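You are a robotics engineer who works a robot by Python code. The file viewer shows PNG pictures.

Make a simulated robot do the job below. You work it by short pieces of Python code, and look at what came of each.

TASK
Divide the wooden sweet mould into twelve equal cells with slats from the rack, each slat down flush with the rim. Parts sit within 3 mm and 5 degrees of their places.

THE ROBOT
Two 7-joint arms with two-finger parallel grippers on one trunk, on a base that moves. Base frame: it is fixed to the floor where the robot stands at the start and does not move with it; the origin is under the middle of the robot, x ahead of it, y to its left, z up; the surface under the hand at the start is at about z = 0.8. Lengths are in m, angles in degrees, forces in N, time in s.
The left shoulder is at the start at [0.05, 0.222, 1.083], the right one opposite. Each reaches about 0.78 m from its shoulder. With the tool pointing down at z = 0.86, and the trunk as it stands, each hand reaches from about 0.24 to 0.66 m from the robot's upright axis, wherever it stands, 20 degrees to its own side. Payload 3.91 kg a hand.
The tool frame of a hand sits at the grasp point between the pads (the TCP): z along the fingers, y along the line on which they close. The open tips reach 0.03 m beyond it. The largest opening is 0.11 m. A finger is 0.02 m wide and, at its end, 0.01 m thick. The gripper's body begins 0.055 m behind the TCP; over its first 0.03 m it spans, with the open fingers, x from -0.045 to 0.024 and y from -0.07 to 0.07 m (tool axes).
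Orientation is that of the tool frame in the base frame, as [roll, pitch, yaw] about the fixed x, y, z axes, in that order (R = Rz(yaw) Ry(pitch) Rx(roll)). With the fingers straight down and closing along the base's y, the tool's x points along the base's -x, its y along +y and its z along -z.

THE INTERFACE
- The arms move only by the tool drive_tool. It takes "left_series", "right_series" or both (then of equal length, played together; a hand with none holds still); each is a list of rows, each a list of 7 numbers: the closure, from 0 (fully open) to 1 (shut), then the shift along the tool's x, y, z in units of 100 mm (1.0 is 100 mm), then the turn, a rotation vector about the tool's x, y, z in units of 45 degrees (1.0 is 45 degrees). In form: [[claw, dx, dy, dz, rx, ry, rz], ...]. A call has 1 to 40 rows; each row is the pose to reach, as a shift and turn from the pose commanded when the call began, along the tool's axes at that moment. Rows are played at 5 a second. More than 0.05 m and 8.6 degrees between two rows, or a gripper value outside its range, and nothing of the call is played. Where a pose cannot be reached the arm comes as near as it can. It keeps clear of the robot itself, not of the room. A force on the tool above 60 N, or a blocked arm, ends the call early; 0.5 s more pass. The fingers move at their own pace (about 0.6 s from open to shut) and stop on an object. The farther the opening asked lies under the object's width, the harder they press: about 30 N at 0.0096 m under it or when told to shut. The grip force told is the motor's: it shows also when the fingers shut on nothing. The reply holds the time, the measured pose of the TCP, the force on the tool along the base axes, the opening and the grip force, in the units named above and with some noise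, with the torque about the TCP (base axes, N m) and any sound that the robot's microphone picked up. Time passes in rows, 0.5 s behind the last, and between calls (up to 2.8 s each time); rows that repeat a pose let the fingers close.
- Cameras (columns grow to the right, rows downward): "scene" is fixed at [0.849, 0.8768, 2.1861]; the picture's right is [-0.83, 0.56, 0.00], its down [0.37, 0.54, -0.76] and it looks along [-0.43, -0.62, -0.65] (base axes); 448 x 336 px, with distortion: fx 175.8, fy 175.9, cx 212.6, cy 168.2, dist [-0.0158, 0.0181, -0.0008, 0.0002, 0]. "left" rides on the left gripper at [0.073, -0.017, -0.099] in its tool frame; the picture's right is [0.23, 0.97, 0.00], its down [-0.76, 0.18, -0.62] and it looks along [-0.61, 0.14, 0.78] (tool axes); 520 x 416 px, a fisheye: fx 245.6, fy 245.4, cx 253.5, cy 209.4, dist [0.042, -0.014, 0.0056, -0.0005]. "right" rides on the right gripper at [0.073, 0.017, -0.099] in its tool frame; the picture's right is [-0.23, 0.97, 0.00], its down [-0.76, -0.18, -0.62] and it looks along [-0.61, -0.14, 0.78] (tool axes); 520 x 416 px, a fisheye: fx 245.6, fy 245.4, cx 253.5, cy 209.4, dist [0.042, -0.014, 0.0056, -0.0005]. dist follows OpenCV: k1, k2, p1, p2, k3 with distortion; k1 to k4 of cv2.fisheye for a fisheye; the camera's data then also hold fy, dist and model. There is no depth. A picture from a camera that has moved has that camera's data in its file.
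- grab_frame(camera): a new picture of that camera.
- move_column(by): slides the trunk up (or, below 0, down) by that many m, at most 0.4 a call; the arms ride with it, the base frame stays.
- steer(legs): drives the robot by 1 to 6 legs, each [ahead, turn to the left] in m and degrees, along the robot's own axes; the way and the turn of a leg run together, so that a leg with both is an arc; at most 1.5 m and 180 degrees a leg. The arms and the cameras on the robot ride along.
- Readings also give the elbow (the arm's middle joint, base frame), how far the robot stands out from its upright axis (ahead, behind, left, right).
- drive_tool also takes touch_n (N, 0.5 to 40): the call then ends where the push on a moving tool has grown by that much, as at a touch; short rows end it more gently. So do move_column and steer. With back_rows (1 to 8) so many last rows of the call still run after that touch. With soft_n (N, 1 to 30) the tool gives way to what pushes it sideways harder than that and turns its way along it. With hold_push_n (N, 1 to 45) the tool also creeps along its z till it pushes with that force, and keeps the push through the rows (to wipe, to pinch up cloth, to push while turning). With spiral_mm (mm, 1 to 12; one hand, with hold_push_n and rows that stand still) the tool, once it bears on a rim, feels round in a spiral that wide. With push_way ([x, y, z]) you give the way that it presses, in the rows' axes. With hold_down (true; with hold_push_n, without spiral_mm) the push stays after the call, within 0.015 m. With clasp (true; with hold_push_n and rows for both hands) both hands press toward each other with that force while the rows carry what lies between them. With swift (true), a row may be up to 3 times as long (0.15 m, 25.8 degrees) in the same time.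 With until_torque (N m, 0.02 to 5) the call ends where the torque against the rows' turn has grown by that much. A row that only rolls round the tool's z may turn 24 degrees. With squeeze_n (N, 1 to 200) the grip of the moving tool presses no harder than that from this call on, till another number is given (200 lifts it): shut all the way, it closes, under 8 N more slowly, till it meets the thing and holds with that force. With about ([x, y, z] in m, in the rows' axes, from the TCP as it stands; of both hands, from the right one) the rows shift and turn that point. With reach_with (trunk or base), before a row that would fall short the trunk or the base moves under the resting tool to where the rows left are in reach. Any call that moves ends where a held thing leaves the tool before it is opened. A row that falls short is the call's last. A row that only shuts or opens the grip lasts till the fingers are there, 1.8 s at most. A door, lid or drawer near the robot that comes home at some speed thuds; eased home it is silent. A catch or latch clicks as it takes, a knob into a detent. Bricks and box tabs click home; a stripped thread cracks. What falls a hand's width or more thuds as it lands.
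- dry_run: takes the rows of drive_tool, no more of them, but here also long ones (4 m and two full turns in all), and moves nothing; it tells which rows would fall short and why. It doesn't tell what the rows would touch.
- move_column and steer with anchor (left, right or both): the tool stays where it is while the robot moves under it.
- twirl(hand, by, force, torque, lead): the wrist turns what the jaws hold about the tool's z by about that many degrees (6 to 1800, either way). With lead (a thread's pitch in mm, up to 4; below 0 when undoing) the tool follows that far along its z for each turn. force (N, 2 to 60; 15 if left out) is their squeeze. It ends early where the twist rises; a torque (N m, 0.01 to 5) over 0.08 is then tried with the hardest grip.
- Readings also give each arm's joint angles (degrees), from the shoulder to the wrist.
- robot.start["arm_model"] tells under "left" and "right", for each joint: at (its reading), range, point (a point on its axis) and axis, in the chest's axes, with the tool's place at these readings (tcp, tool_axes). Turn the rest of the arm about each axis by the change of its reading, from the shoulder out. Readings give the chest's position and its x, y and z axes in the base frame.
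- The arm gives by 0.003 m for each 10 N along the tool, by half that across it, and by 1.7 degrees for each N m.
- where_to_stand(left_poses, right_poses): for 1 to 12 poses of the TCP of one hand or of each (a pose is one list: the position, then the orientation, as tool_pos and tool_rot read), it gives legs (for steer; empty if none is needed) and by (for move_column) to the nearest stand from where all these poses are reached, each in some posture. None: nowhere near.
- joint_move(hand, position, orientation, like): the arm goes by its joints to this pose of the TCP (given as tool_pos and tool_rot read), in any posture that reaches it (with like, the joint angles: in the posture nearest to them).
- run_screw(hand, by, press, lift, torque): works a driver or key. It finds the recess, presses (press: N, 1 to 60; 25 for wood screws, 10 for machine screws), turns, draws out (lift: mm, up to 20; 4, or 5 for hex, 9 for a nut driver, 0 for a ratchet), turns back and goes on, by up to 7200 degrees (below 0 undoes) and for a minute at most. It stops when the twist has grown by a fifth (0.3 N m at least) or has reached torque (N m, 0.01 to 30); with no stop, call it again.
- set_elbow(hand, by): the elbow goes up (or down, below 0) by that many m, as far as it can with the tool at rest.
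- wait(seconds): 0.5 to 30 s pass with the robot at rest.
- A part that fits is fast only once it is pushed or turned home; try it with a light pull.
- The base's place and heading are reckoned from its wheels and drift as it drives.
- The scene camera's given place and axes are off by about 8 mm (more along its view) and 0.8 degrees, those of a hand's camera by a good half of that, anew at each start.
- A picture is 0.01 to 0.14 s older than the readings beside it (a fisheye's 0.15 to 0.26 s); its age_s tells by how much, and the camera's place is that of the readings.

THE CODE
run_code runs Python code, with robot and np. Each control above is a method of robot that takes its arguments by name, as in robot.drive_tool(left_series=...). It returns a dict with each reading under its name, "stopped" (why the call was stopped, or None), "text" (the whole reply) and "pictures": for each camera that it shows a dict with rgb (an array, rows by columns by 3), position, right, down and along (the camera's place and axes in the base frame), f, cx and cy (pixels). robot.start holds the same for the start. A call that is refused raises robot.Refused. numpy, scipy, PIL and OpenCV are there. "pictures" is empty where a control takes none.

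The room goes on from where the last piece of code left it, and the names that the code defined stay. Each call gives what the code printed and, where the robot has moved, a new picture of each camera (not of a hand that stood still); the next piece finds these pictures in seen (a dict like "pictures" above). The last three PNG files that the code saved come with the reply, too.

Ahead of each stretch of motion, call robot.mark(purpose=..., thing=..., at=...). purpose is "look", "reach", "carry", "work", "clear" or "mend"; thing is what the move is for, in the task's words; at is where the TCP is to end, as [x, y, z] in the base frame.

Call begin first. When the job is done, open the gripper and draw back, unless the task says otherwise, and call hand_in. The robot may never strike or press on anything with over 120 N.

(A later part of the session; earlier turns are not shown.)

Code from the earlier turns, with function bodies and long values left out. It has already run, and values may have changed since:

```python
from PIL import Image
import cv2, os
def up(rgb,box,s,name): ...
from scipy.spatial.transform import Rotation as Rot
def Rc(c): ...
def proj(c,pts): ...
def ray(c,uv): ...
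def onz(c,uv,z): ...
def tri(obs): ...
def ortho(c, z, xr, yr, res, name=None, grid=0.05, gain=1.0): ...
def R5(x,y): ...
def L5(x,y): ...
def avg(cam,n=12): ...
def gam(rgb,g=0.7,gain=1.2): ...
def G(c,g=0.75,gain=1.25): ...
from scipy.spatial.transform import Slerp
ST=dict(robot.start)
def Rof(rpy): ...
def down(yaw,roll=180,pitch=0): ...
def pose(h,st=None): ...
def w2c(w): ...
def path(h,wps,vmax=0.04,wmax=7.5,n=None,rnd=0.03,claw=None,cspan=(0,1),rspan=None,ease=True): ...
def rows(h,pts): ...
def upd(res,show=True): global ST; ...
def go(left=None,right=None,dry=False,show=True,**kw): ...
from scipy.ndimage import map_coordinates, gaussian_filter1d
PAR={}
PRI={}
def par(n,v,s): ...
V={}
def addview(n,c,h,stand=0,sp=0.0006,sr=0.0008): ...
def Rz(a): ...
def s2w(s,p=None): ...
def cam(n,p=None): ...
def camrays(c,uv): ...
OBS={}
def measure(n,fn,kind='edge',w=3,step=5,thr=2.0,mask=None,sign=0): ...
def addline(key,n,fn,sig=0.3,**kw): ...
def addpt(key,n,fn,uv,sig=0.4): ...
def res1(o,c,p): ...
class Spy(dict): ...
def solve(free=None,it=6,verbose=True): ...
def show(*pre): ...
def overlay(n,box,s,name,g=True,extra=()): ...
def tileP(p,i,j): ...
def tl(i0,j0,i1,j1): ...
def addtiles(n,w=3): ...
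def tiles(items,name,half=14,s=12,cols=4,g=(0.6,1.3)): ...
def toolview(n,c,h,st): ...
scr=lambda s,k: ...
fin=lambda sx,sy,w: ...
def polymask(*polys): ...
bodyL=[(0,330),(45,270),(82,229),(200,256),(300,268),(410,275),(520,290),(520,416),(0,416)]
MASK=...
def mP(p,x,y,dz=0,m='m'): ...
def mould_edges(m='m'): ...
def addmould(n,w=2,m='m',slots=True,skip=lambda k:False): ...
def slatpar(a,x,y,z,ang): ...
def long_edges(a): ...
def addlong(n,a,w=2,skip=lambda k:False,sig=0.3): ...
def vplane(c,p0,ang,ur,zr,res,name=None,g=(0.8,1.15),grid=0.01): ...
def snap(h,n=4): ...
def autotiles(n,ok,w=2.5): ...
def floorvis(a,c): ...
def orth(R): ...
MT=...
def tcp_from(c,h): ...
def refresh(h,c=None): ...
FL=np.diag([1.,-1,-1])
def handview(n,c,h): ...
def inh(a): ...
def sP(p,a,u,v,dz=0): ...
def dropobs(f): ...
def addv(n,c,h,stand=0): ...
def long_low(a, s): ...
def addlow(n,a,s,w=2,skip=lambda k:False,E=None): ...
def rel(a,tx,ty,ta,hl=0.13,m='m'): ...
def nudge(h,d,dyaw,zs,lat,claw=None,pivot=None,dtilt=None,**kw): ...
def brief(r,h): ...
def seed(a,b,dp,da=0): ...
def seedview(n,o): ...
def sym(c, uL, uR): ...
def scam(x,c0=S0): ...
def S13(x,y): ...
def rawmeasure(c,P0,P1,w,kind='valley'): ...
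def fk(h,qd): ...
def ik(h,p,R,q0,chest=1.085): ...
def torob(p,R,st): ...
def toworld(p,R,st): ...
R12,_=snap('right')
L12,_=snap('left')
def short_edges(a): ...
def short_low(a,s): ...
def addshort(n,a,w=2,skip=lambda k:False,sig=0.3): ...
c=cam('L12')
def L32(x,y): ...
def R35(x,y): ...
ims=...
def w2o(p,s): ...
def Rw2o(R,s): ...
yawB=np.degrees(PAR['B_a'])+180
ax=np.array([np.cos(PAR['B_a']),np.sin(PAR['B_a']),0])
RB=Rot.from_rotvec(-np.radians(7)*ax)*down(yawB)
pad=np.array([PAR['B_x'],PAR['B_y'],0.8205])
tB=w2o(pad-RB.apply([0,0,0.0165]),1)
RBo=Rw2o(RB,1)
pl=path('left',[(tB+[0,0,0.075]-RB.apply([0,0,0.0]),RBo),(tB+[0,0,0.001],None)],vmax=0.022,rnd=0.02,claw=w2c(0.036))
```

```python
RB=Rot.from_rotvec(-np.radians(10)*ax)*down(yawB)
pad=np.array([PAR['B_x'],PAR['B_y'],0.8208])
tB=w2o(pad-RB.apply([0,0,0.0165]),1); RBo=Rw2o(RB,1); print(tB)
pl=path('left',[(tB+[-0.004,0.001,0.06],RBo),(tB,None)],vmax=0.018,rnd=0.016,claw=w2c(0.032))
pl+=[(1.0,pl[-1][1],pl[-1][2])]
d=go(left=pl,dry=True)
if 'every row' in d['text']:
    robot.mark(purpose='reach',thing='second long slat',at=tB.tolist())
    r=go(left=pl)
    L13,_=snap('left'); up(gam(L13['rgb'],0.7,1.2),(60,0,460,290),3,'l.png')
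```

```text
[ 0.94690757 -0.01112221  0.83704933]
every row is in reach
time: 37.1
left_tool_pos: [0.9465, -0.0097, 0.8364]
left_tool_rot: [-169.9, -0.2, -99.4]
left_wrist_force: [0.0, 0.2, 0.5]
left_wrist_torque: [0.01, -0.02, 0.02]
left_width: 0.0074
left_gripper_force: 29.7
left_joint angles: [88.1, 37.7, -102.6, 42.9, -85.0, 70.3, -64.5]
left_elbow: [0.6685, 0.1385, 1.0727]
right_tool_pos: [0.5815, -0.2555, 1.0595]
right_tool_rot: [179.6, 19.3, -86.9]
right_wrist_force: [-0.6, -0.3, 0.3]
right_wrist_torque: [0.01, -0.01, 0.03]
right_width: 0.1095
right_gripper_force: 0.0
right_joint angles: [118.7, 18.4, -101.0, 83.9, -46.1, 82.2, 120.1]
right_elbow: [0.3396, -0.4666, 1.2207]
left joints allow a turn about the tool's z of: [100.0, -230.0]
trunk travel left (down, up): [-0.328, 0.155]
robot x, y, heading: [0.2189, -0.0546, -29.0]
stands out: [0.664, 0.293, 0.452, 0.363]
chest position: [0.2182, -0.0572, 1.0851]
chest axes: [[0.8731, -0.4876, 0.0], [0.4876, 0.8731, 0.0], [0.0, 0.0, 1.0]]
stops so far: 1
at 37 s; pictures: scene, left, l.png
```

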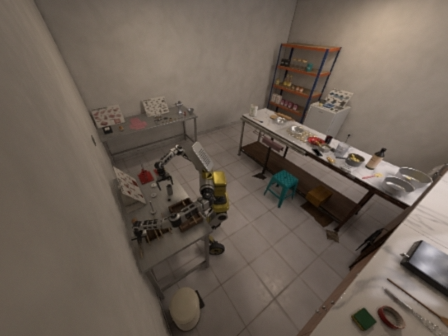

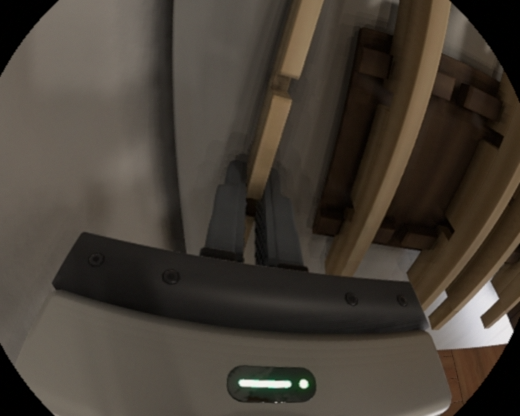

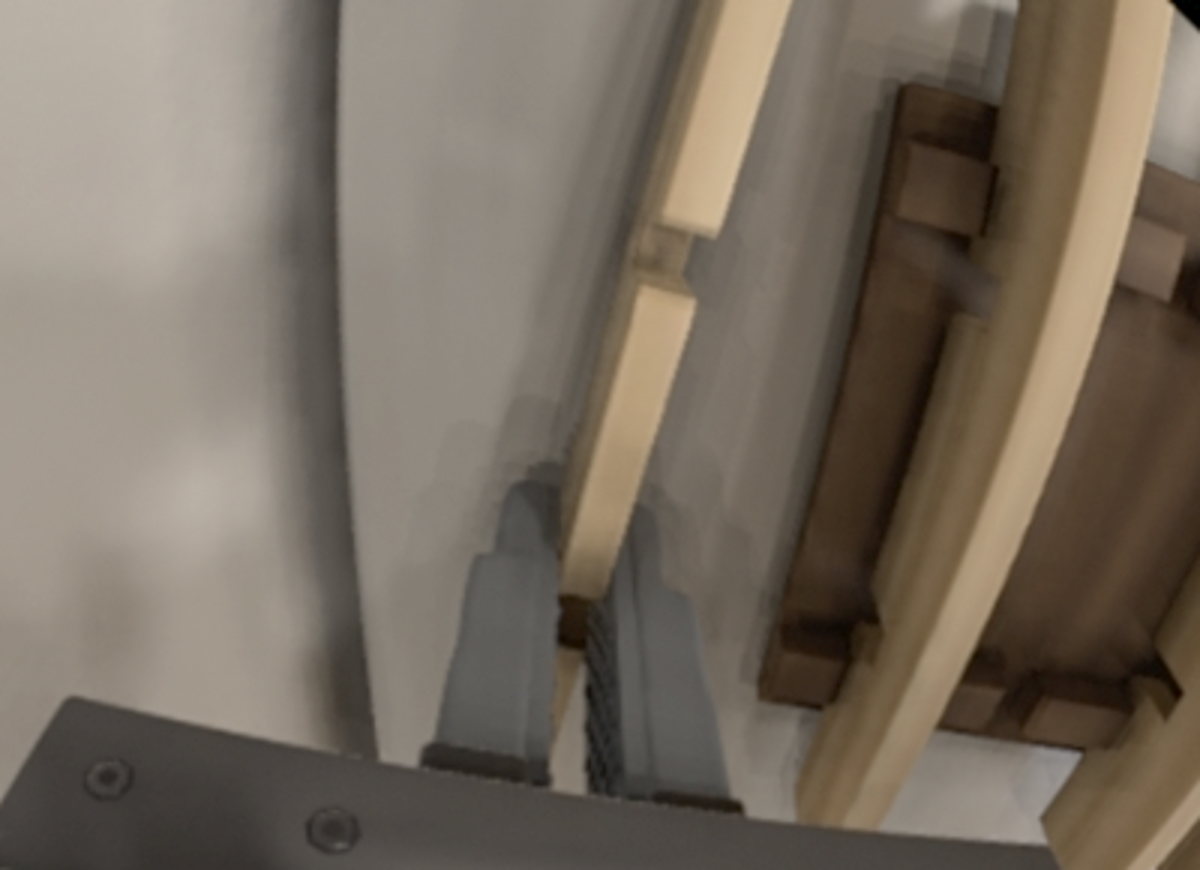

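```python
MCLL=polymask(bodyL,[(227,160),(246,158),(245,262),(199,256),(216,184),(226,184)],[(270,166),(279,168),(283,195),(292,198),(309,272),(254,267),(256,202),(265,199)])
handview('hB',L13,'left');MASK['hB']=MCLL
c=cam('hB')
def L3(x,y): return (60+(x+.5)/3-.5,(y+.5)/3-.5)
for z in (-0.002,-0.004,-0.006): print(z,[np.round(onz(c,L3(*uv),z),4) for uv in ((688,228),(666,288),(583,598))])
print('rod',tri([(cam('R12'),(121,90)),(cam('R0'),(272,255))]),onz(cam('R12'),(84,163),0.96))
```

```text
-0.002 [array([ 0.0664, -0.0002, -0.002 ]), array([ 0.0577,  0.0003, -0.002 ]), array([ 0.0048, -0.0008, -0.002 ])]
-0.004 [array([ 0.0662, -0.0005, -0.004 ]), array([ 0.0573,  0.    , -0.004 ]), array([ 0.0034, -0.0011, -0.004 ])]
-0.006 [array([ 0.066 , -0.0009, -0.006 ]), array([ 0.0569, -0.0003, -0.006 ]), array([ 0.002 , -0.0015, -0.006 ])]
rod (array([ 0.74877401, -0.23634139,  0.8128654 ]), [array([-0.4,  1. ]), array([-0.4, -0.4])]) [ 0.74246865 -0.24039522  0.96      ]
at 37 s; pictures: none, as the robot has not moved
```

```python
slatpar('Bh',0.0,-0.0003,-0.0025,0.005)
skipH=lambda k:k[0]=='end' or (k[0]=='side' and k[2]<2) or (k[0]=='n' and k[2]<0)
for w in (2.5,1.5):
    addlong('hB','Bh',w,skip=skipH); solve(verbose=False,it=3)
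show('Bh'); overlay('hB',(180,0,360,280),4,'s.png')
RB2=down(np.degrees(PAR['m_a']-PAR['Bh_a'])+270)
seatB=mP(PAR,0.033,0)-RB2.apply(inh('Bh')); hov=w2o(seatB+[0,0,0.044],1); RB2o=Rw2o(RB2,1); print(seatB,hov)
p,q=refresh('left',L13)
pre=[(1.0,p+[-0.0002*i,0,d],q) for i,d in enumerate((0.002,0.008))]
ST['left_tool_pos']=pre[-1][1]
pl=pre+path('left',[(p+[-0.012,0,0.085],None),(np.array([0.80,-0.025,0.93]),Slerp([0,1],Rot.concatenate([q,RB2o]))(0.6)),(hov+[0.03,0,0.025],RB2o),(hov,None)],vmax=0.03,rnd=0.025)
ST['left_tool_pos']=p
d=go(left=pl,dry=True); print(len(pl))
if 'every row' in d['text']:
    robot.mark(purpose='carry',thing='second long slat',at=hov.tolist())
    r=go(left=pl)
    L14,_=snap('left');R14,_=snap('right'); up(gam(L14['rgb'],0.7,1.2),(0,0,520,290),2.4,'l.png'); up(gam(R14['rgb'],0.8,1.1),(180,50,420,260),5,'r.png')
```

```text
Bh_x=-0.0001(0.0003), Bh_y=-0.0000(0.0002), Bh_z=-0.0023(0.0007), Bh_a=-0.0057(0.0017)
[ 0.5469352  -0.03629689  0.85985854] [ 0.55551333 -0.0349311   0.90385854]
every row is in reach
20
time: 41.6
left_tool_pos: [0.5528, -0.0348, 0.9018]
left_tool_rot: [-179.9, 0.3, -90.4]
left_wrist_force: [-1.1, 0.0, 0.1]
left_wrist_torque: [0.02, 0.01, 0.01]
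left_width: 0.0074
left_gripper_force: 29.9
left_joint angles: [106.1, 57.3, -105.2, 140.5, -85.6, 82.5, 20.6]
left_elbow: [0.6349, 0.2377, 1.1283]
right_tool_pos: [0.5815, -0.2554, 1.0595]
right_tool_rot: [179.6, 19.3, -86.9]
right_wrist_force: [0.3, -0.9, -0.2]
right_wrist_torque: [-0.01, -0.01, 0.0]
right_width: 0.1095
right_gripper_force: 0.1
right_joint angles: [118.8, 18.4, -100.9, 83.8, -46.0, 82.3, 120.1]
right_elbow: [0.3395, -0.4626, 1.2236]
left joints allow a turn about the tool's z of: [190.0, -150.0]
trunk travel left (down, up): [-0.328, 0.155]
robot x, y, heading: [0.2189, -0.0546, -29.0]
stands out: [0.502, 0.293, 0.525, 0.363]
chest position: [0.2179, -0.0574, 1.0845]
chest axes: [[0.8731, -0.4876, 0.0], [0.4876, 0.8731, 0.0], [0.0, 0.0, 1.0]]
stops so far: 1
at 42 s; pictures: scene, left, s.png, l.png, r.png
```

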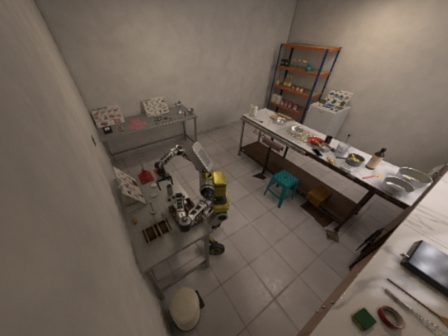

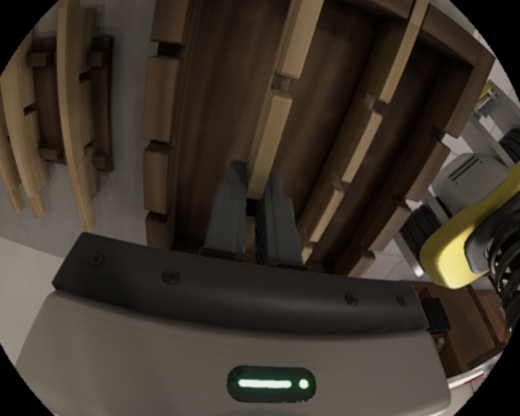

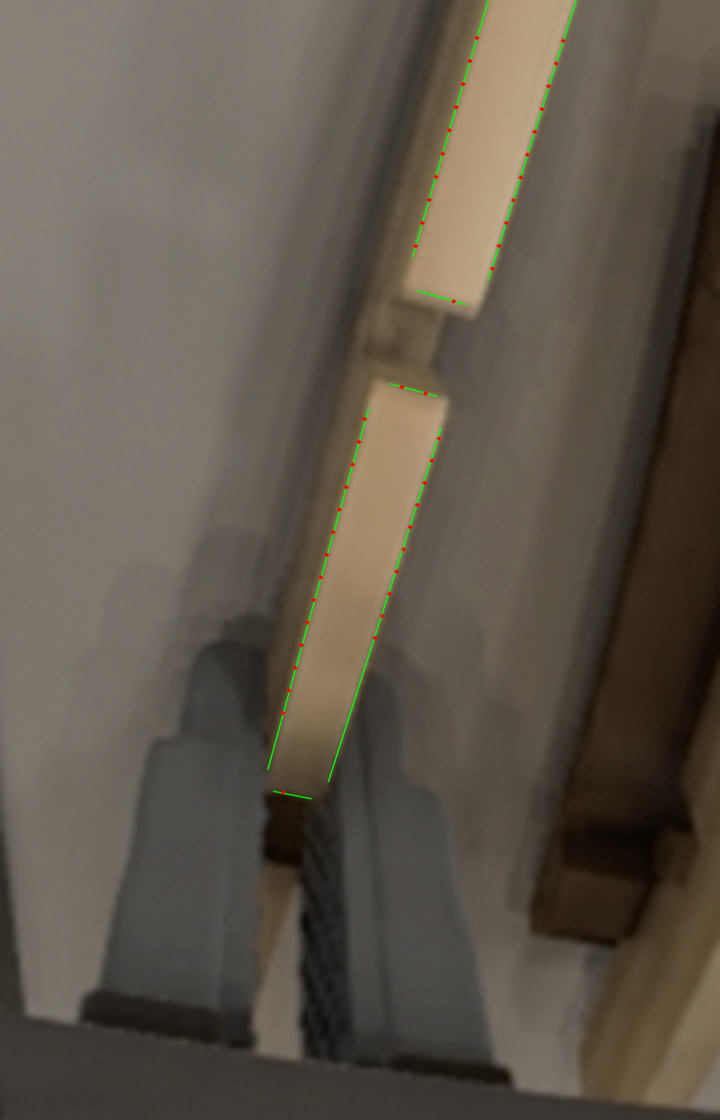

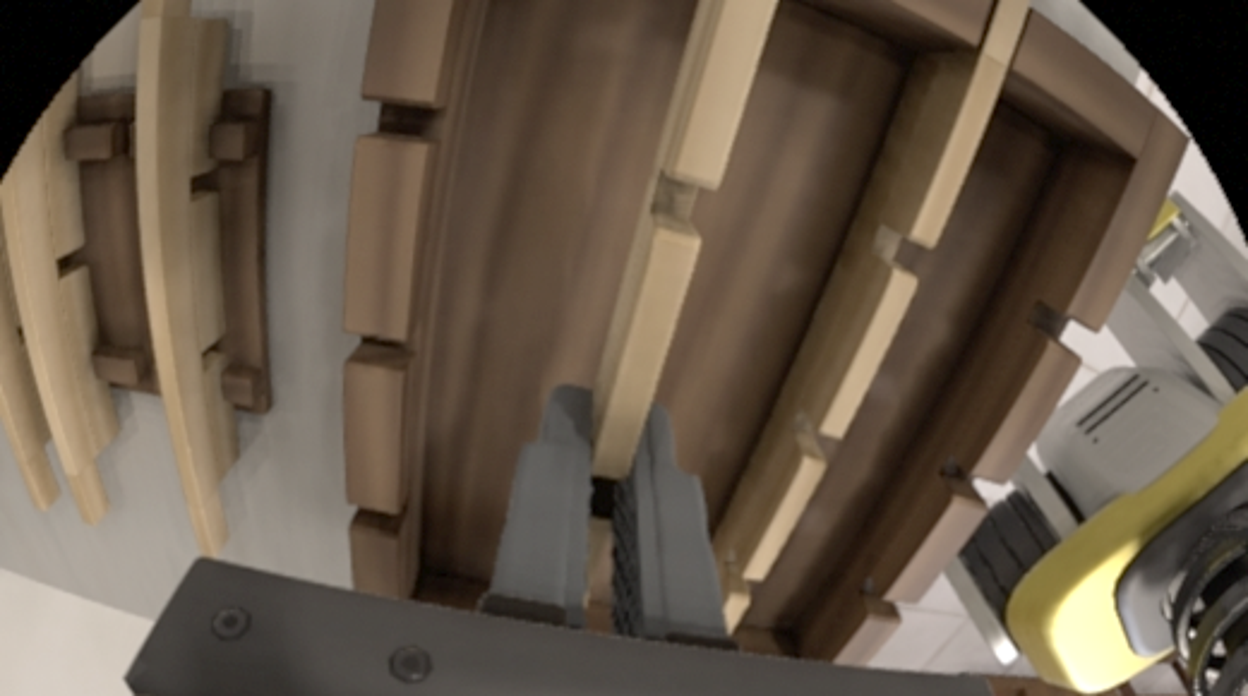

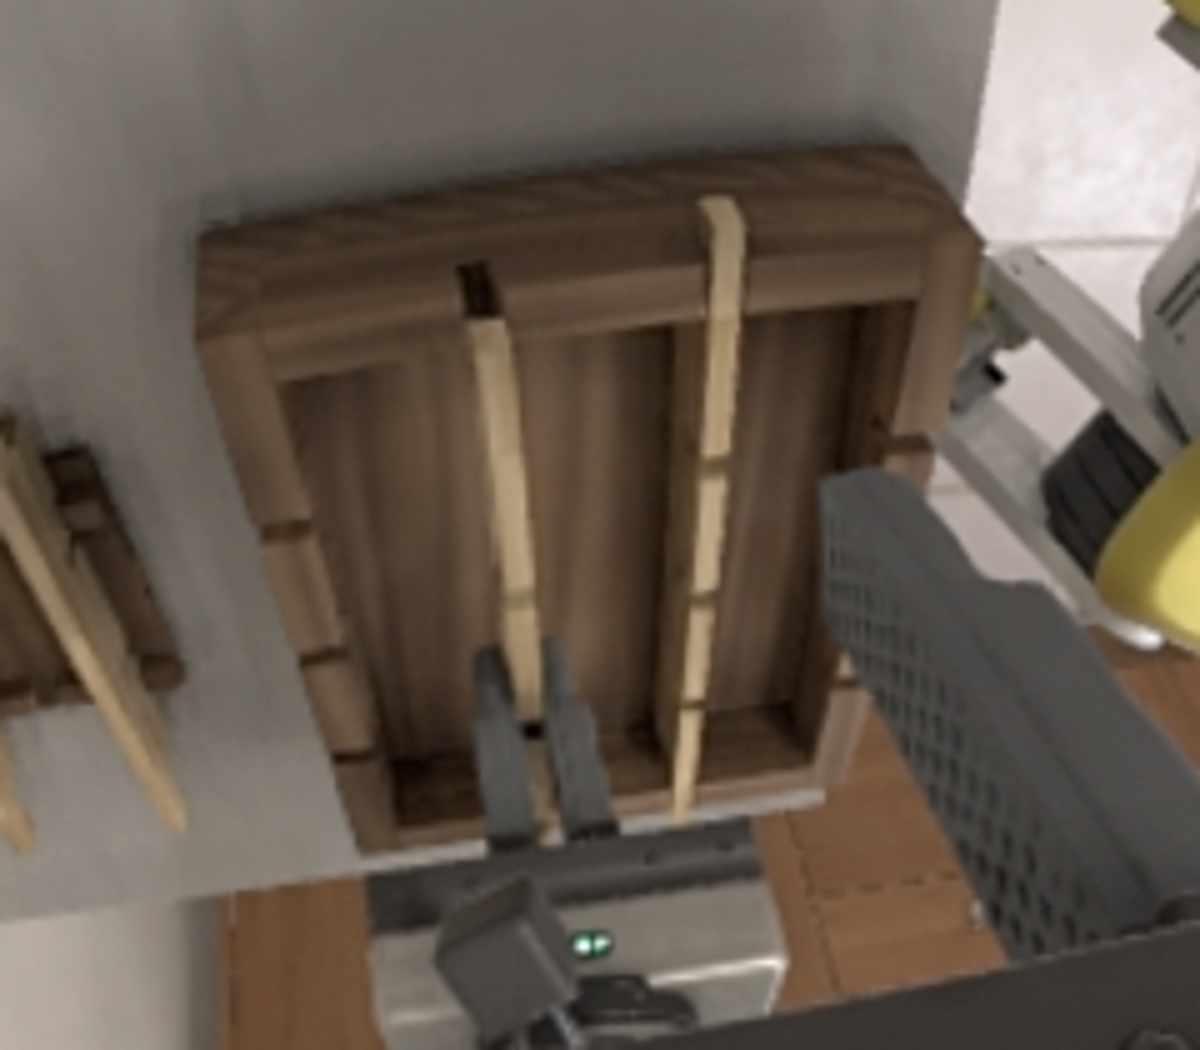

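```python
def handpose(n):
    """true TCP of the hand in view n, from the fitted camera"""
    c=cam(n);h=V[n]['h']; p,R=MT[h]
    p=p+R@np.array([PAR[h+'_p'+k] for k in 'xyz']); R=R@cv2.Rodrigues(np.array([PAR[h+'_r'+k] for k in 'xyz']))[0]
    Rt=orth(Rc(c))@R.T; return c['position']-Rt@p,Rot.from_matrix(Rt)
def seedheld(a,n,ah):
    p,q=handpose(n); c0=p+q.apply(inh(ah)); u=q.apply(FL@Rz(PAR[ah+'_a'])@[1,0,0])
    slatpar(a,*c0,np.arctan2(u[1],u[0])); PAR[a+'_x'],PAR[a+'_y'],PAR[a+'_z'],PAR[a+'_a']=*c0,np.arctan2(u[1],u[0])
    par(a+'_t',u[2],0.006);PAR[a+'_t']=u[2];par(a+'_l',0,0.004)
addview('L14',L14,'left',1,0.0012,0.003);addview('R14',R14,'right',1,0.0012,0.003);seedview('R14','R12')
MASK['L14']=MCLL|polymask([(440,150),(495,70),(520,70),(520,290),(380,285)])*False
MASK['R14']=MASK['R12']|polymask([(272,176),(296,174),(306,216),(335,212),(345,262),(248,262),(252,222),(274,218)])
seedheld('B14','L14','Bh')
ex=[f(PAR) for f in {**long_edges('B14'),**long_edges('A10')}.values()]+[f(PAR) for f in mould_edges().values()]
overlay('L14',(120,0,520,280),3.1,'l.png',extra=ex);overlay('R14',(200,60,400,240),6,'r.png',extra=ex)
```

```text
at 42 s; pictures: l.png, r.png
```

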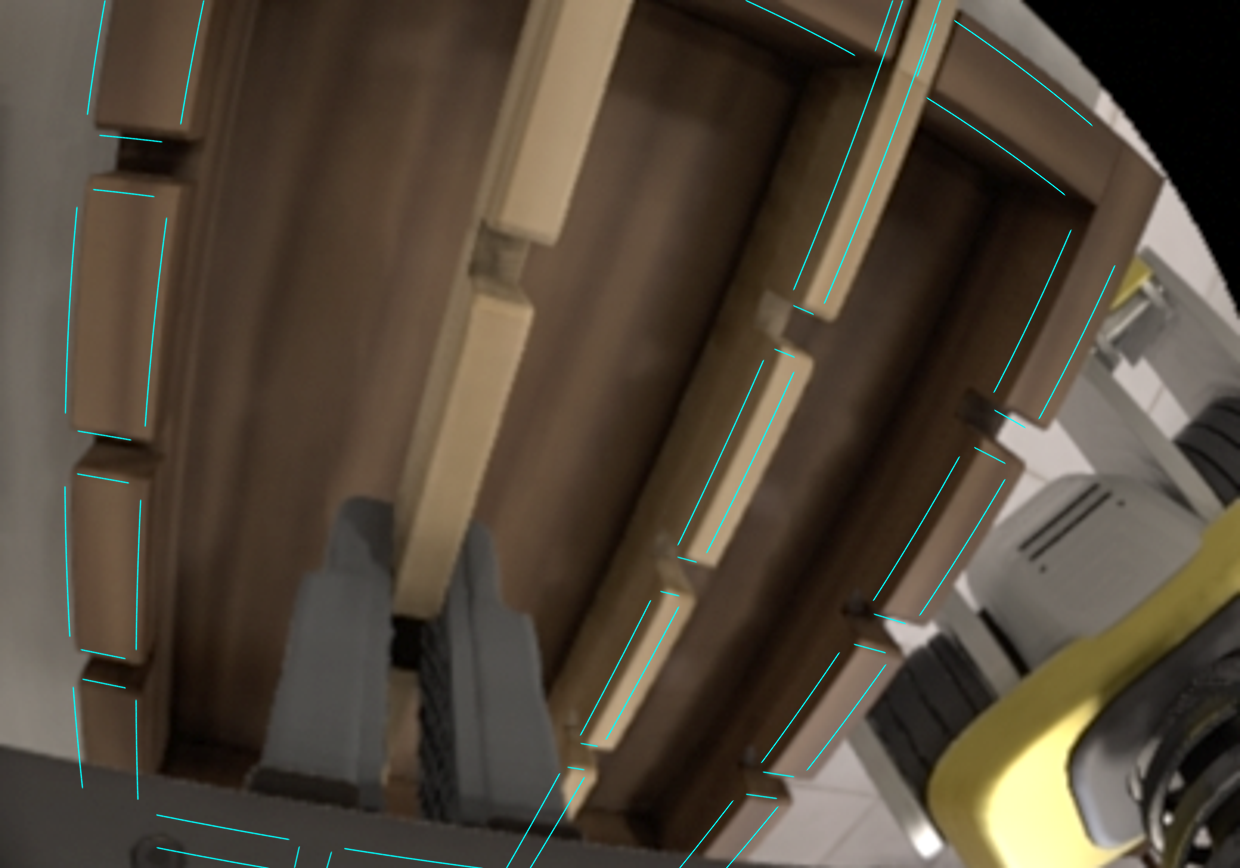

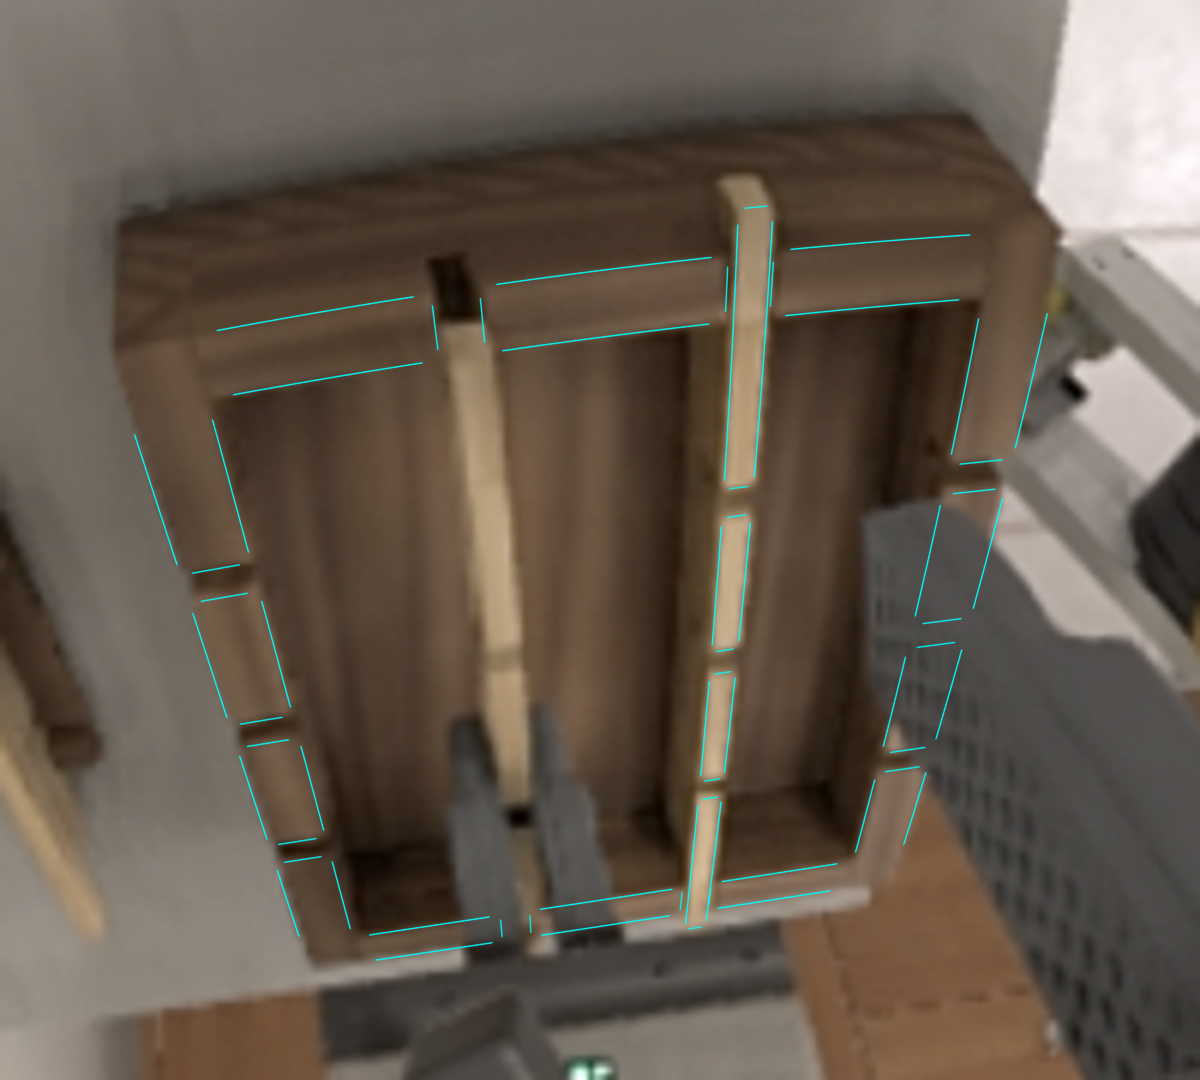

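```python
def mould_sel(n,m='m'):
    c=cam(n); q=Rz(-PAR[m+'_a'])@(c['position']-[PAR[m+'_x'],PAR[m+'_y'],0]); out=[]
    for k,f in mould_edges(m).items():
        mid=Rz(-PAR[m+'_a'])@(np.mean(f(PAR),0)-[PAR[m+'_x'],PAR[m+'_y'],0])
        if k[0] in 'XY':
            ax=0 if k[0]=='X' else 1
            if (q[ax]-mid[ax])*k[1]*(1 if k[2] else -1)<0: out.append(f)
        else: out.append(f)
    return out
def coarse(n,fns,keys,rng=0.005,step=0.001,sm=0.9):
    """grid search of the named parameters for the strongest edges"""
    import itertools
    im=cv2.GaussianBlur(np.sqrt(V[n]['c']['rgb'].astype(np.float32)).mean(2),(0,0),sm); gx=cv2.Sobel(im,-1,1,0);gy=cv2.Sobel(im,-1,0,1); mk=MASK.get(n)
    base=[PAR[k] for k in keys]; t=np.linspace(0,1,7)
    def pts():
        return np.concatenate([a+np.outer(t,b-a) for a,b in (f(PAR) for f in fns)])
    P0=pts(); c0=cam(n); uv0=proj(c0,P0); U=uv0.reshape(-1,7,2); d=np.gradient(U,axis=1).reshape(-1,2); d/=np.linalg.norm(d,axis=1,keepdims=True)+1e-9
    ok=(uv0[:,0]>6)&(uv0[:,0]<512)&(uv0[:,1]>6)&(uv0[:,1]<408)&(np.hypot(uv0[:,0]-253,uv0[:,1]-209)<272)&(((P0-c0['position'])@c0['along'])>0)
    if mk is not None: ok[ok]&=~cv2.dilate(mk.astype(np.uint8),np.ones((7,7)))[uv0[ok,1].astype(int),uv0[ok,0].astype(int)].astype(bool)
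    J=[]
    for k in keys:
        PAR[k]+=1e-4; J.append((proj(cam(n),pts())-uv0)[ok]/1e-4); PAR[k]-=1e-4
    J=np.array(J);uv0=uv0[ok];d=d[ok]; best=(-1,None)
    rs=rng if np.ndim(rng) else [rng]*len(keys)
    for dl in itertools.product(*[np.arange(-r,r+1e-9,step) for r in rs]):
        uv=uv0+np.tensordot(dl,J,1); cc=[uv[:,1],uv[:,0]]
        s=np.minimum(np.abs(-d[:,1]*map_coordinates(gx,cc,order=1)+d[:,0]*map_coordinates(gy,cc,order=1)),5).mean()
        if s>best[0]: best=(s,dl)
    for k,v in zip(keys,best[1]): PAR[k]+=v
    print('coarse',n,dict(zip(keys,np.round(best[1],4))),'%.2f'%best[0])
coarse('L14',mould_sel('L14')+list(long_edges('A10').values()),['L14_px','L14_py','L14_pz'],0.005,0.0007)
seedheld('B14','L14','Bh')
for w in (2.5,1.5,1.2):
    addlong('L14','B14',w+0.5,skip=skipH); addlong('L14','A10',w,skip=lambda k:k[0]=='side' and k[1]==-1)
    addmould('L14',w,skip=lambda k:k[0]=='sY' and k[3]<0)
    addmould('R14',min(w,1.5),skip=lambda k:k[0]=='sY' and (k[3]<0 or k[1]==1)); addlong('R14','A10',min(w,1.5),skip=lambda k:(k[0]=='side' and k[1]==1) or k[0]=='end')
    addlong('R14','B14',min(w,2),skip=lambda k:k[0]=='end' or (k[0]=='side' and k[2]<2) or (k[0]=='n' and k[2]<0))
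    solve(verbose=w<1.3,it=4)
show('B14','m_','L14','R14','st1','A10'); d,da=rel('B14',0.033,0,np.pi/2)
overlay('L14',(120,0,520,280),3.1,'l.png');overlay('R14',(200,60,400,240),6,'r.png')
```

```text
coarse L14 {'L14_px': np.float64(0.0027), 'L14_py': np.float64(0.002), 'L14_pz': np.float64(-0.0022)} 4.24
L7 201 mad 0.16; R14 82 mad 0.23; R8 145 mad 0.17; L8 200 mad 0.14; tL0 14 mad 0.26; R1 241 mad 0.13; R6 130 mad 0.28; L11 66 mad 0.14; L6 202 mad 0.15; R11 114 mad 0.16; L12 287 mad 0.18; R12 122 mad 0.22; hB 49 mad 0.17; L14 182 mad 0.18; tR1 6 mad 0.21; L0 209 mad 0.14; R0 238 mad 0.18; R2 137 mad 0.15; R3 153 mad 0.11; R7 127 mad 0.21; tR0 14 mad 0.25; 
m_x=0.5138(0.0004), m_y=-0.0356(0.0004), m_a=-0.0195(0.0011), m_z=0.8578(0.0005), m_ix=0.0904(0.0001), m_iy=0.1201(0.0002), m_w=0.0182(0.0001), m_px=0.0652(0.0003), m_py=0.0619(0.0001), m_sw=0.0052(0.0001), A10_x=0.4805(0.0004), A10_y=-0.0358(0.0004), A10_z=0.8583(0.0005), A10_a=1.5527(0.0015), A10_t=0.0005(0.0017), A10_l=0.0000(0.0040), st1_x=-0.0078(0.0009), st1_y=-0.0010(0.0009), st1_a=-0.0023(0.0016), L14_px=0.0013(0.0007), L14_rx=0.0008(0.0012), L14_py=0.0017(0.0007), L14_ry=-0.0006(0.0015), L14_pz=-0.0023(0.0004), L14_rz=-0.0004(0.0015), R14_px=0.0005(0.0008), R14_rx=0.0002(0.0015), R14_py=-0.0015(0.0007), R14_ry=0.0037(0.0016), R14_pz=0.0010(0.0007), R14_rz=0.0028(0.0015), B14_x=0.5475(0.0005), B14_y=-0.0348(0.0004), B14_z=0.8990(0.0006), B14_a=-1.5861(0.0018), B14_t=-0.0092(0.0049), B14_l=0.0000(0.0040)
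B14 offset mm [ 0.68  1.45 41.27] yaw deg 0.24 (0.55 mm at end) tilt deg -0.53
at 42 s; pictures: l.png, r.png
```

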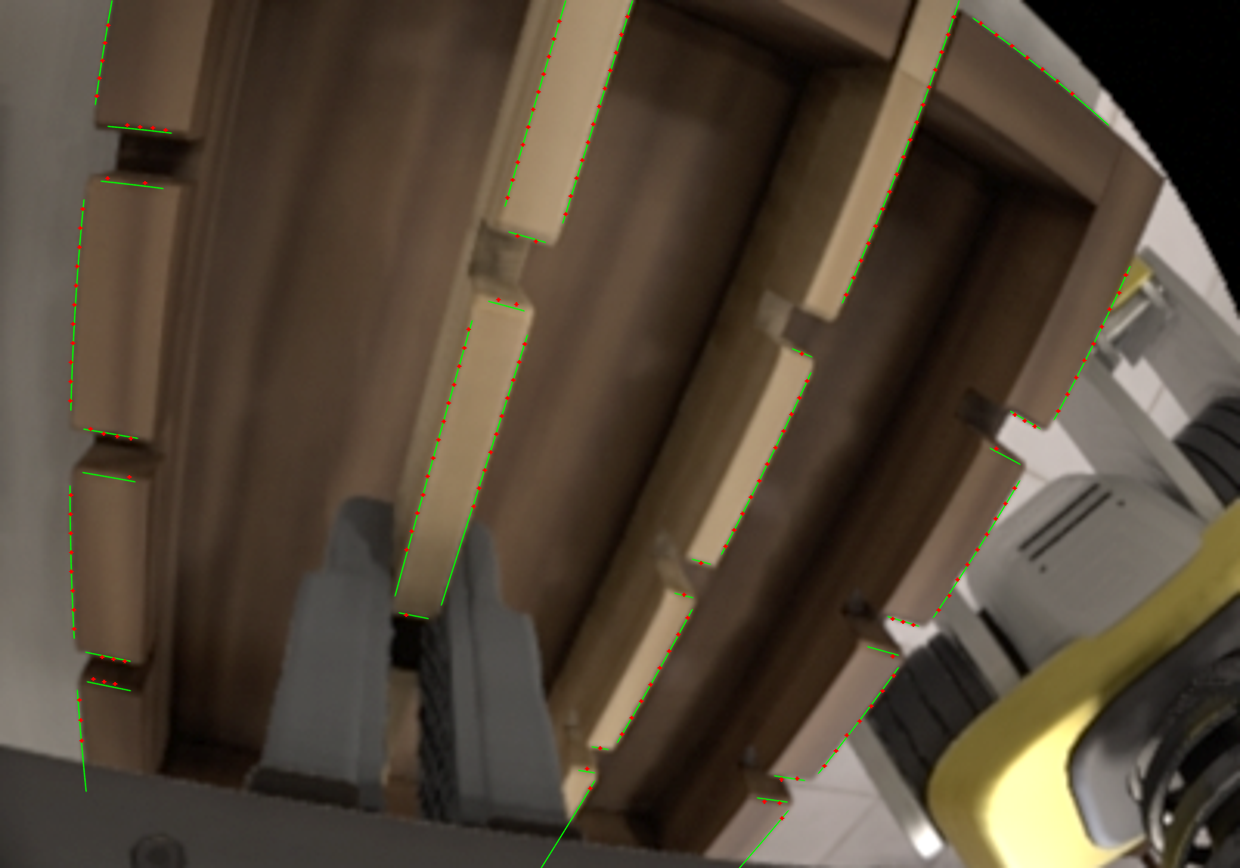

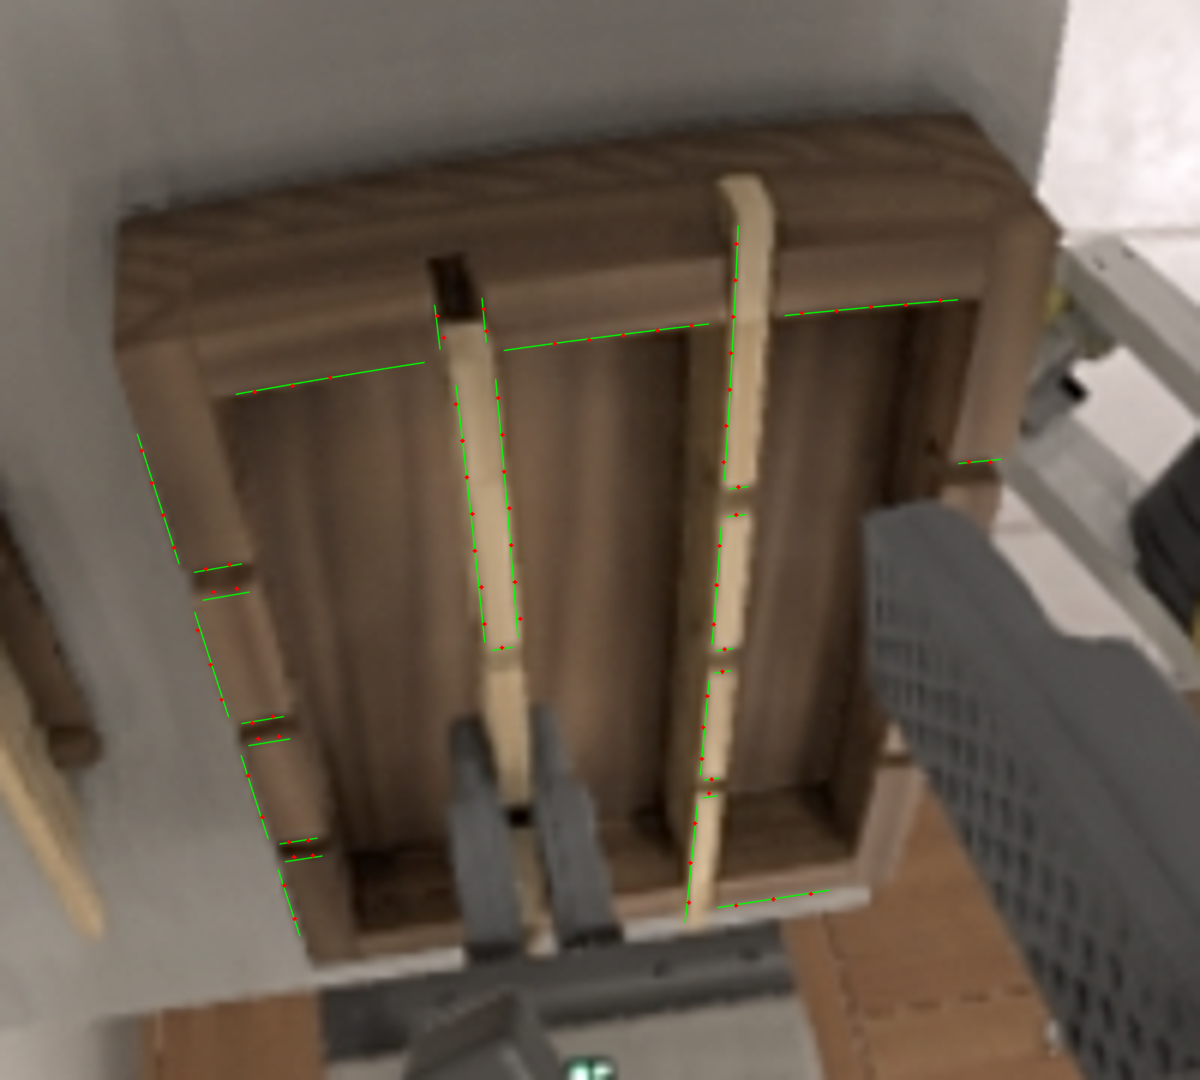

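```python
d,da=rel('B14',0.0328,0,np.pi/2)
p,q=refresh('left',L14)
robot.mark(purpose='carry',thing='second long slat',at=(p+[d[0],d[1],-0.016]).tolist())
r=nudge('left',d,da,[-0.0005,-0.003,-0.007,-0.012,-0.016],[0.7,1,1,1,1],touch_n=3,show=False); brief(r,'left')
def relook(i,a,ah,prev,stand,Lmask,Rmask):
    Lc,_=snap('left');Rc_,_=snap('right'); ln,rn='L%d'%i,'R%d'%i
    addview(ln,Lc,'left',stand,0.0015,0.003);addview(rn,Rc_,'right',stand,0.0012,0.003);MASK[ln]=Lmask;MASK[rn]=Rmask
    if prev: seedview(rn,'R%d'%prev);seedview(ln,'L%d'%prev)
    refresh('left',Lc); return ln,rn
def fitB(ln,rn,a):
    coarse(ln,mould_sel(ln)+list(long_edges('A10').values()),[ln+'_px',ln+'_py',ln+'_pz'],0.004,0.0007)
    seedheld(a,ln,'Bh')
    for w in (2.5,1.5,1.2):
        addlong(ln,a,w+0.5,skip=skipH); addlong(ln,'A10',w,skip=lambda k:k[0]=='side' and k[1]==-1)
        addmould(ln,w,skip=lambda k:k[0]=='sY' and k[3]<0)
        addmould(rn,min(w,1.5),skip=lambda k:k[0]=='sY'); addlong(rn,'A10',min(w,1.5),skip=lambda k:(k[0]=='side' and k[1]==1) or k[0]=='end')
        addlong(rn,a,min(w,2),skip=lambda k:k[0]=='end' or (k[0]=='side' and k[2]<2) or (k[0]=='n' and k[2]<0))
        solve(verbose=False,it=3)
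    show(a,'m_',ln); overlay(ln,(120,0,520,280),3.1,'l.png');overlay(rn,(200,60,400,240),6,'r.png')
    return rel(a,0.0328,0,np.pi/2)
RM=MASK['R12']|polymask([(271,168),(296,166),(306,205),(335,200),(345,262),(248,262),(252,210),(274,208)])
ln,rn=relook(15,'B15','Bh',14,1,MCLL,RM); d,da=fitB(ln,rn,'B15')
```

```text
B14 offset mm [ 0.88  1.45 41.27] yaw deg 0.24 (0.55 mm at end) tilt deg -0.53
{'tool_pos': [0.554, -0.0366, 0.8865], 'tool_rot': [180.0, 0.1, -91.0], 'wrist_force': [-0.3, -0.2, -0.2], 'wrist_torque': [-0.03, -0.02, 0.02], 'width': 0.0074, 'gripper_force': 30.2} stopped: None []
coarse L15 {'L15_px': np.float64(-0.0005), 'L15_py': np.float64(-0.0005), 'L15_pz': np.float64(0.0037)} 4.15
m_x=0.5138(0.0004), m_y=-0.0356(0.0004), m_a=-0.0194(0.0011), m_z=0.8577(0.0005), m_ix=0.0904(0.0001), m_iy=0.1200(0.0002), m_w=0.0183(0.0001), m_px=0.0652(0.0002), m_py=0.0619(0.0001), m_sw=0.0052(0.0000), L15_px=0.0014(0.0006), L15_rx=0.0010(0.0012), L15_py=0.0012(0.0006), L15_ry=0.0033(0.0013), L15_pz=0.0018(0.0004), L15_rz=0.0001(0.0012), B15_x=0.5466(0.0005), B15_y=-0.0369(0.0004), B15_z=0.8855(0.0006), B15_a=-1.5934(0.0018), B15_t=-0.0068(0.0049), B15_l=0.0000(0.0040)
B15 offset mm [ 0.04 -0.64 27.72] yaw deg -0.18 (-0.42 mm at end) tilt deg -0.39
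at 43 s; pictures: scene, left, l.png, r.png
```

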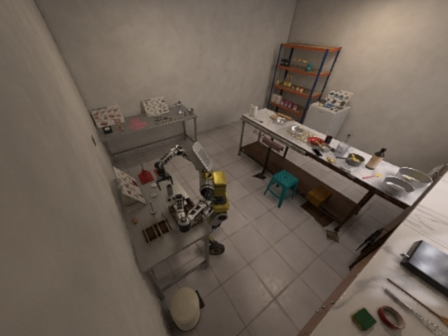

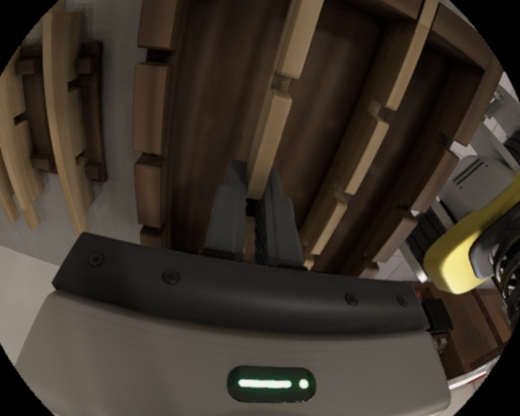

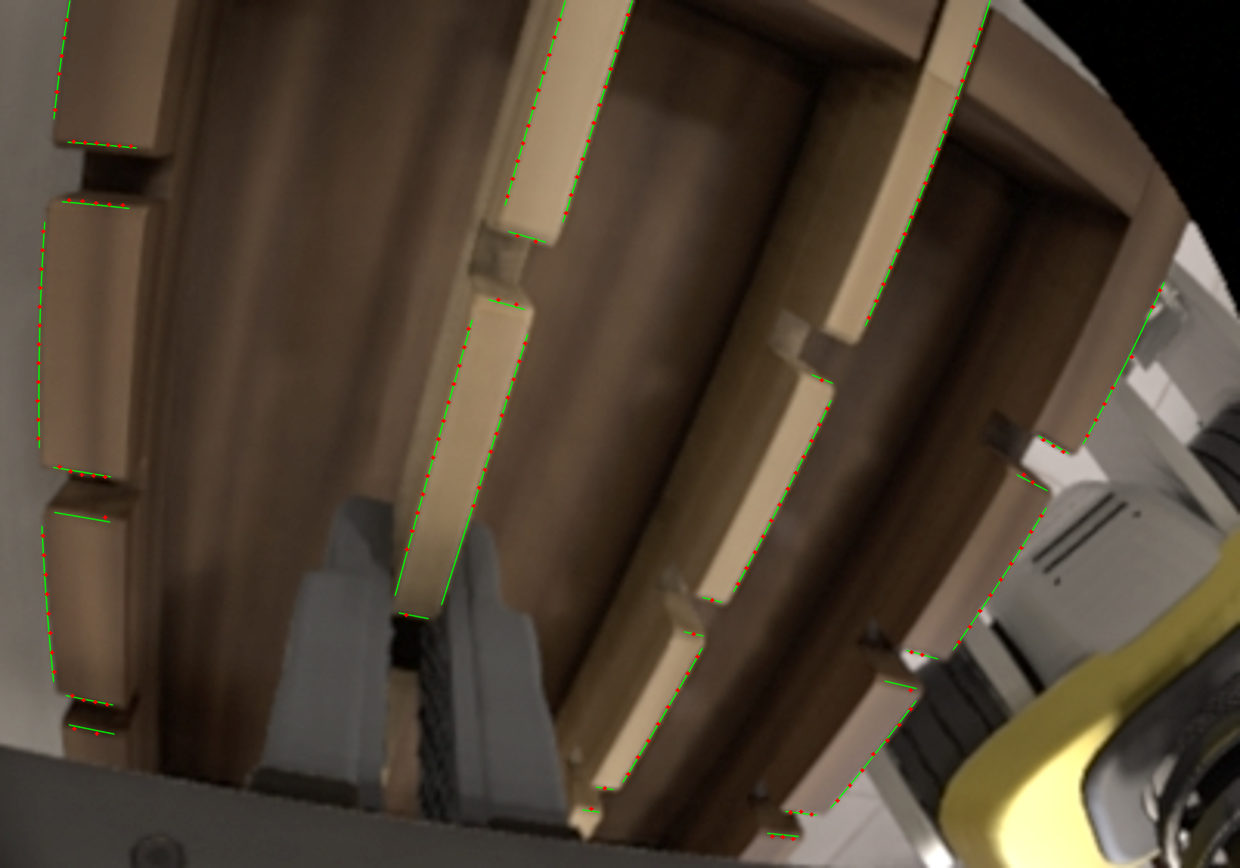

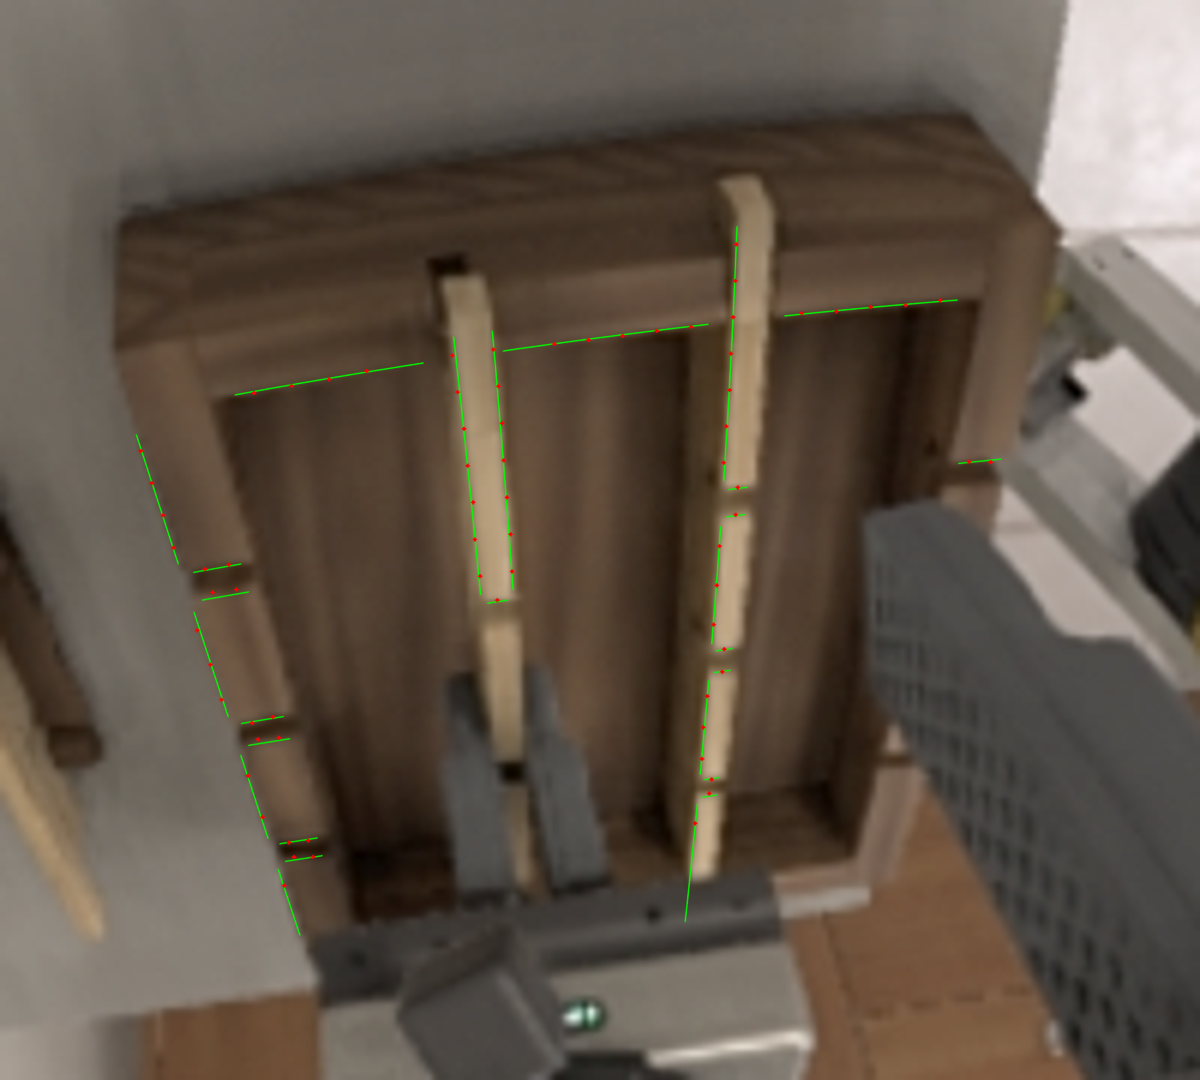

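```python
p,q=pose('left')
robot.mark(purpose='carry',thing='second long slat',at=(p+[0,0.0005,-0.028]).tolist())
zs=[-0.001,-0.0035,-0.006,-0.009,-0.012,-0.015,-0.019,-0.023,-0.026,-0.028,-0.0295]
r=nudge('left',[0,0.0005],0.0015,zs,[1]*11,touch_n=4,show=False); brief(r,'left')
RM=MASK['R12']|polymask([(269,155),(296,153),(306,190),(335,185),(345,262),(248,262),(250,195),(272,193)])
ln,rn=relook(16,'B16','Bh',15,1,MCLL,RM); PAR[ln+'_pz']=0; d,da=fitB(ln,rn,'B16')
```

```text
{'tool_pos': [0.5527, -0.0349, 0.8703], 'tool_rot': [-179.8, -0.4, -90.9], 'wrist_force': [-0.5, 1.0, 0.6], 'wrist_torque': [-0.19, 0.01, 0.03], 'width': 0.0074, 'gripper_force': 30.0} stopped: stopped in row 8 (left hand): the force on the tool changed by as much as was asked; the commanded pose now lies on the row's line, as far along as the tool got []
coarse L16 {'L16_px': np.float64(-0.0012), 'L16_py': np.float64(0.0002), 'L16_pz': np.float64(-0.0019)} 4.22
m_x=0.5137(0.0004), m_y=-0.0356(0.0004), m_a=-0.0193(0.0011), m_z=0.8578(0.0005), m_ix=0.0903(0.0001), m_iy=0.1199(0.0002), m_w=0.0183(0.0001), m_px=0.0652(0.0002), m_py=0.0619(0.0001), m_sw=0.0051(0.0000), L16_px=0.0010(0.0005), L16_rx=0.0010(0.0011), L16_py=0.0017(0.0005), L16_ry=0.0054(0.0012), L16_pz=-0.0022(0.0004), L16_rz=0.0039(0.0011), B16_x=0.5473(0.0005), B16_y=-0.0379(0.0004), B16_z=0.8734(0.0006), B16_a=-1.6023(0.0018), B16_t=0.0128(0.0049), B16_l=0.0000(0.0040)
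B16 offset mm [ 0.82 -1.67 15.57] yaw deg -0.70 (-1.59 mm at end) tilt deg 0.73
at 45 s; pictures: scene, left, l.png, r.png
```

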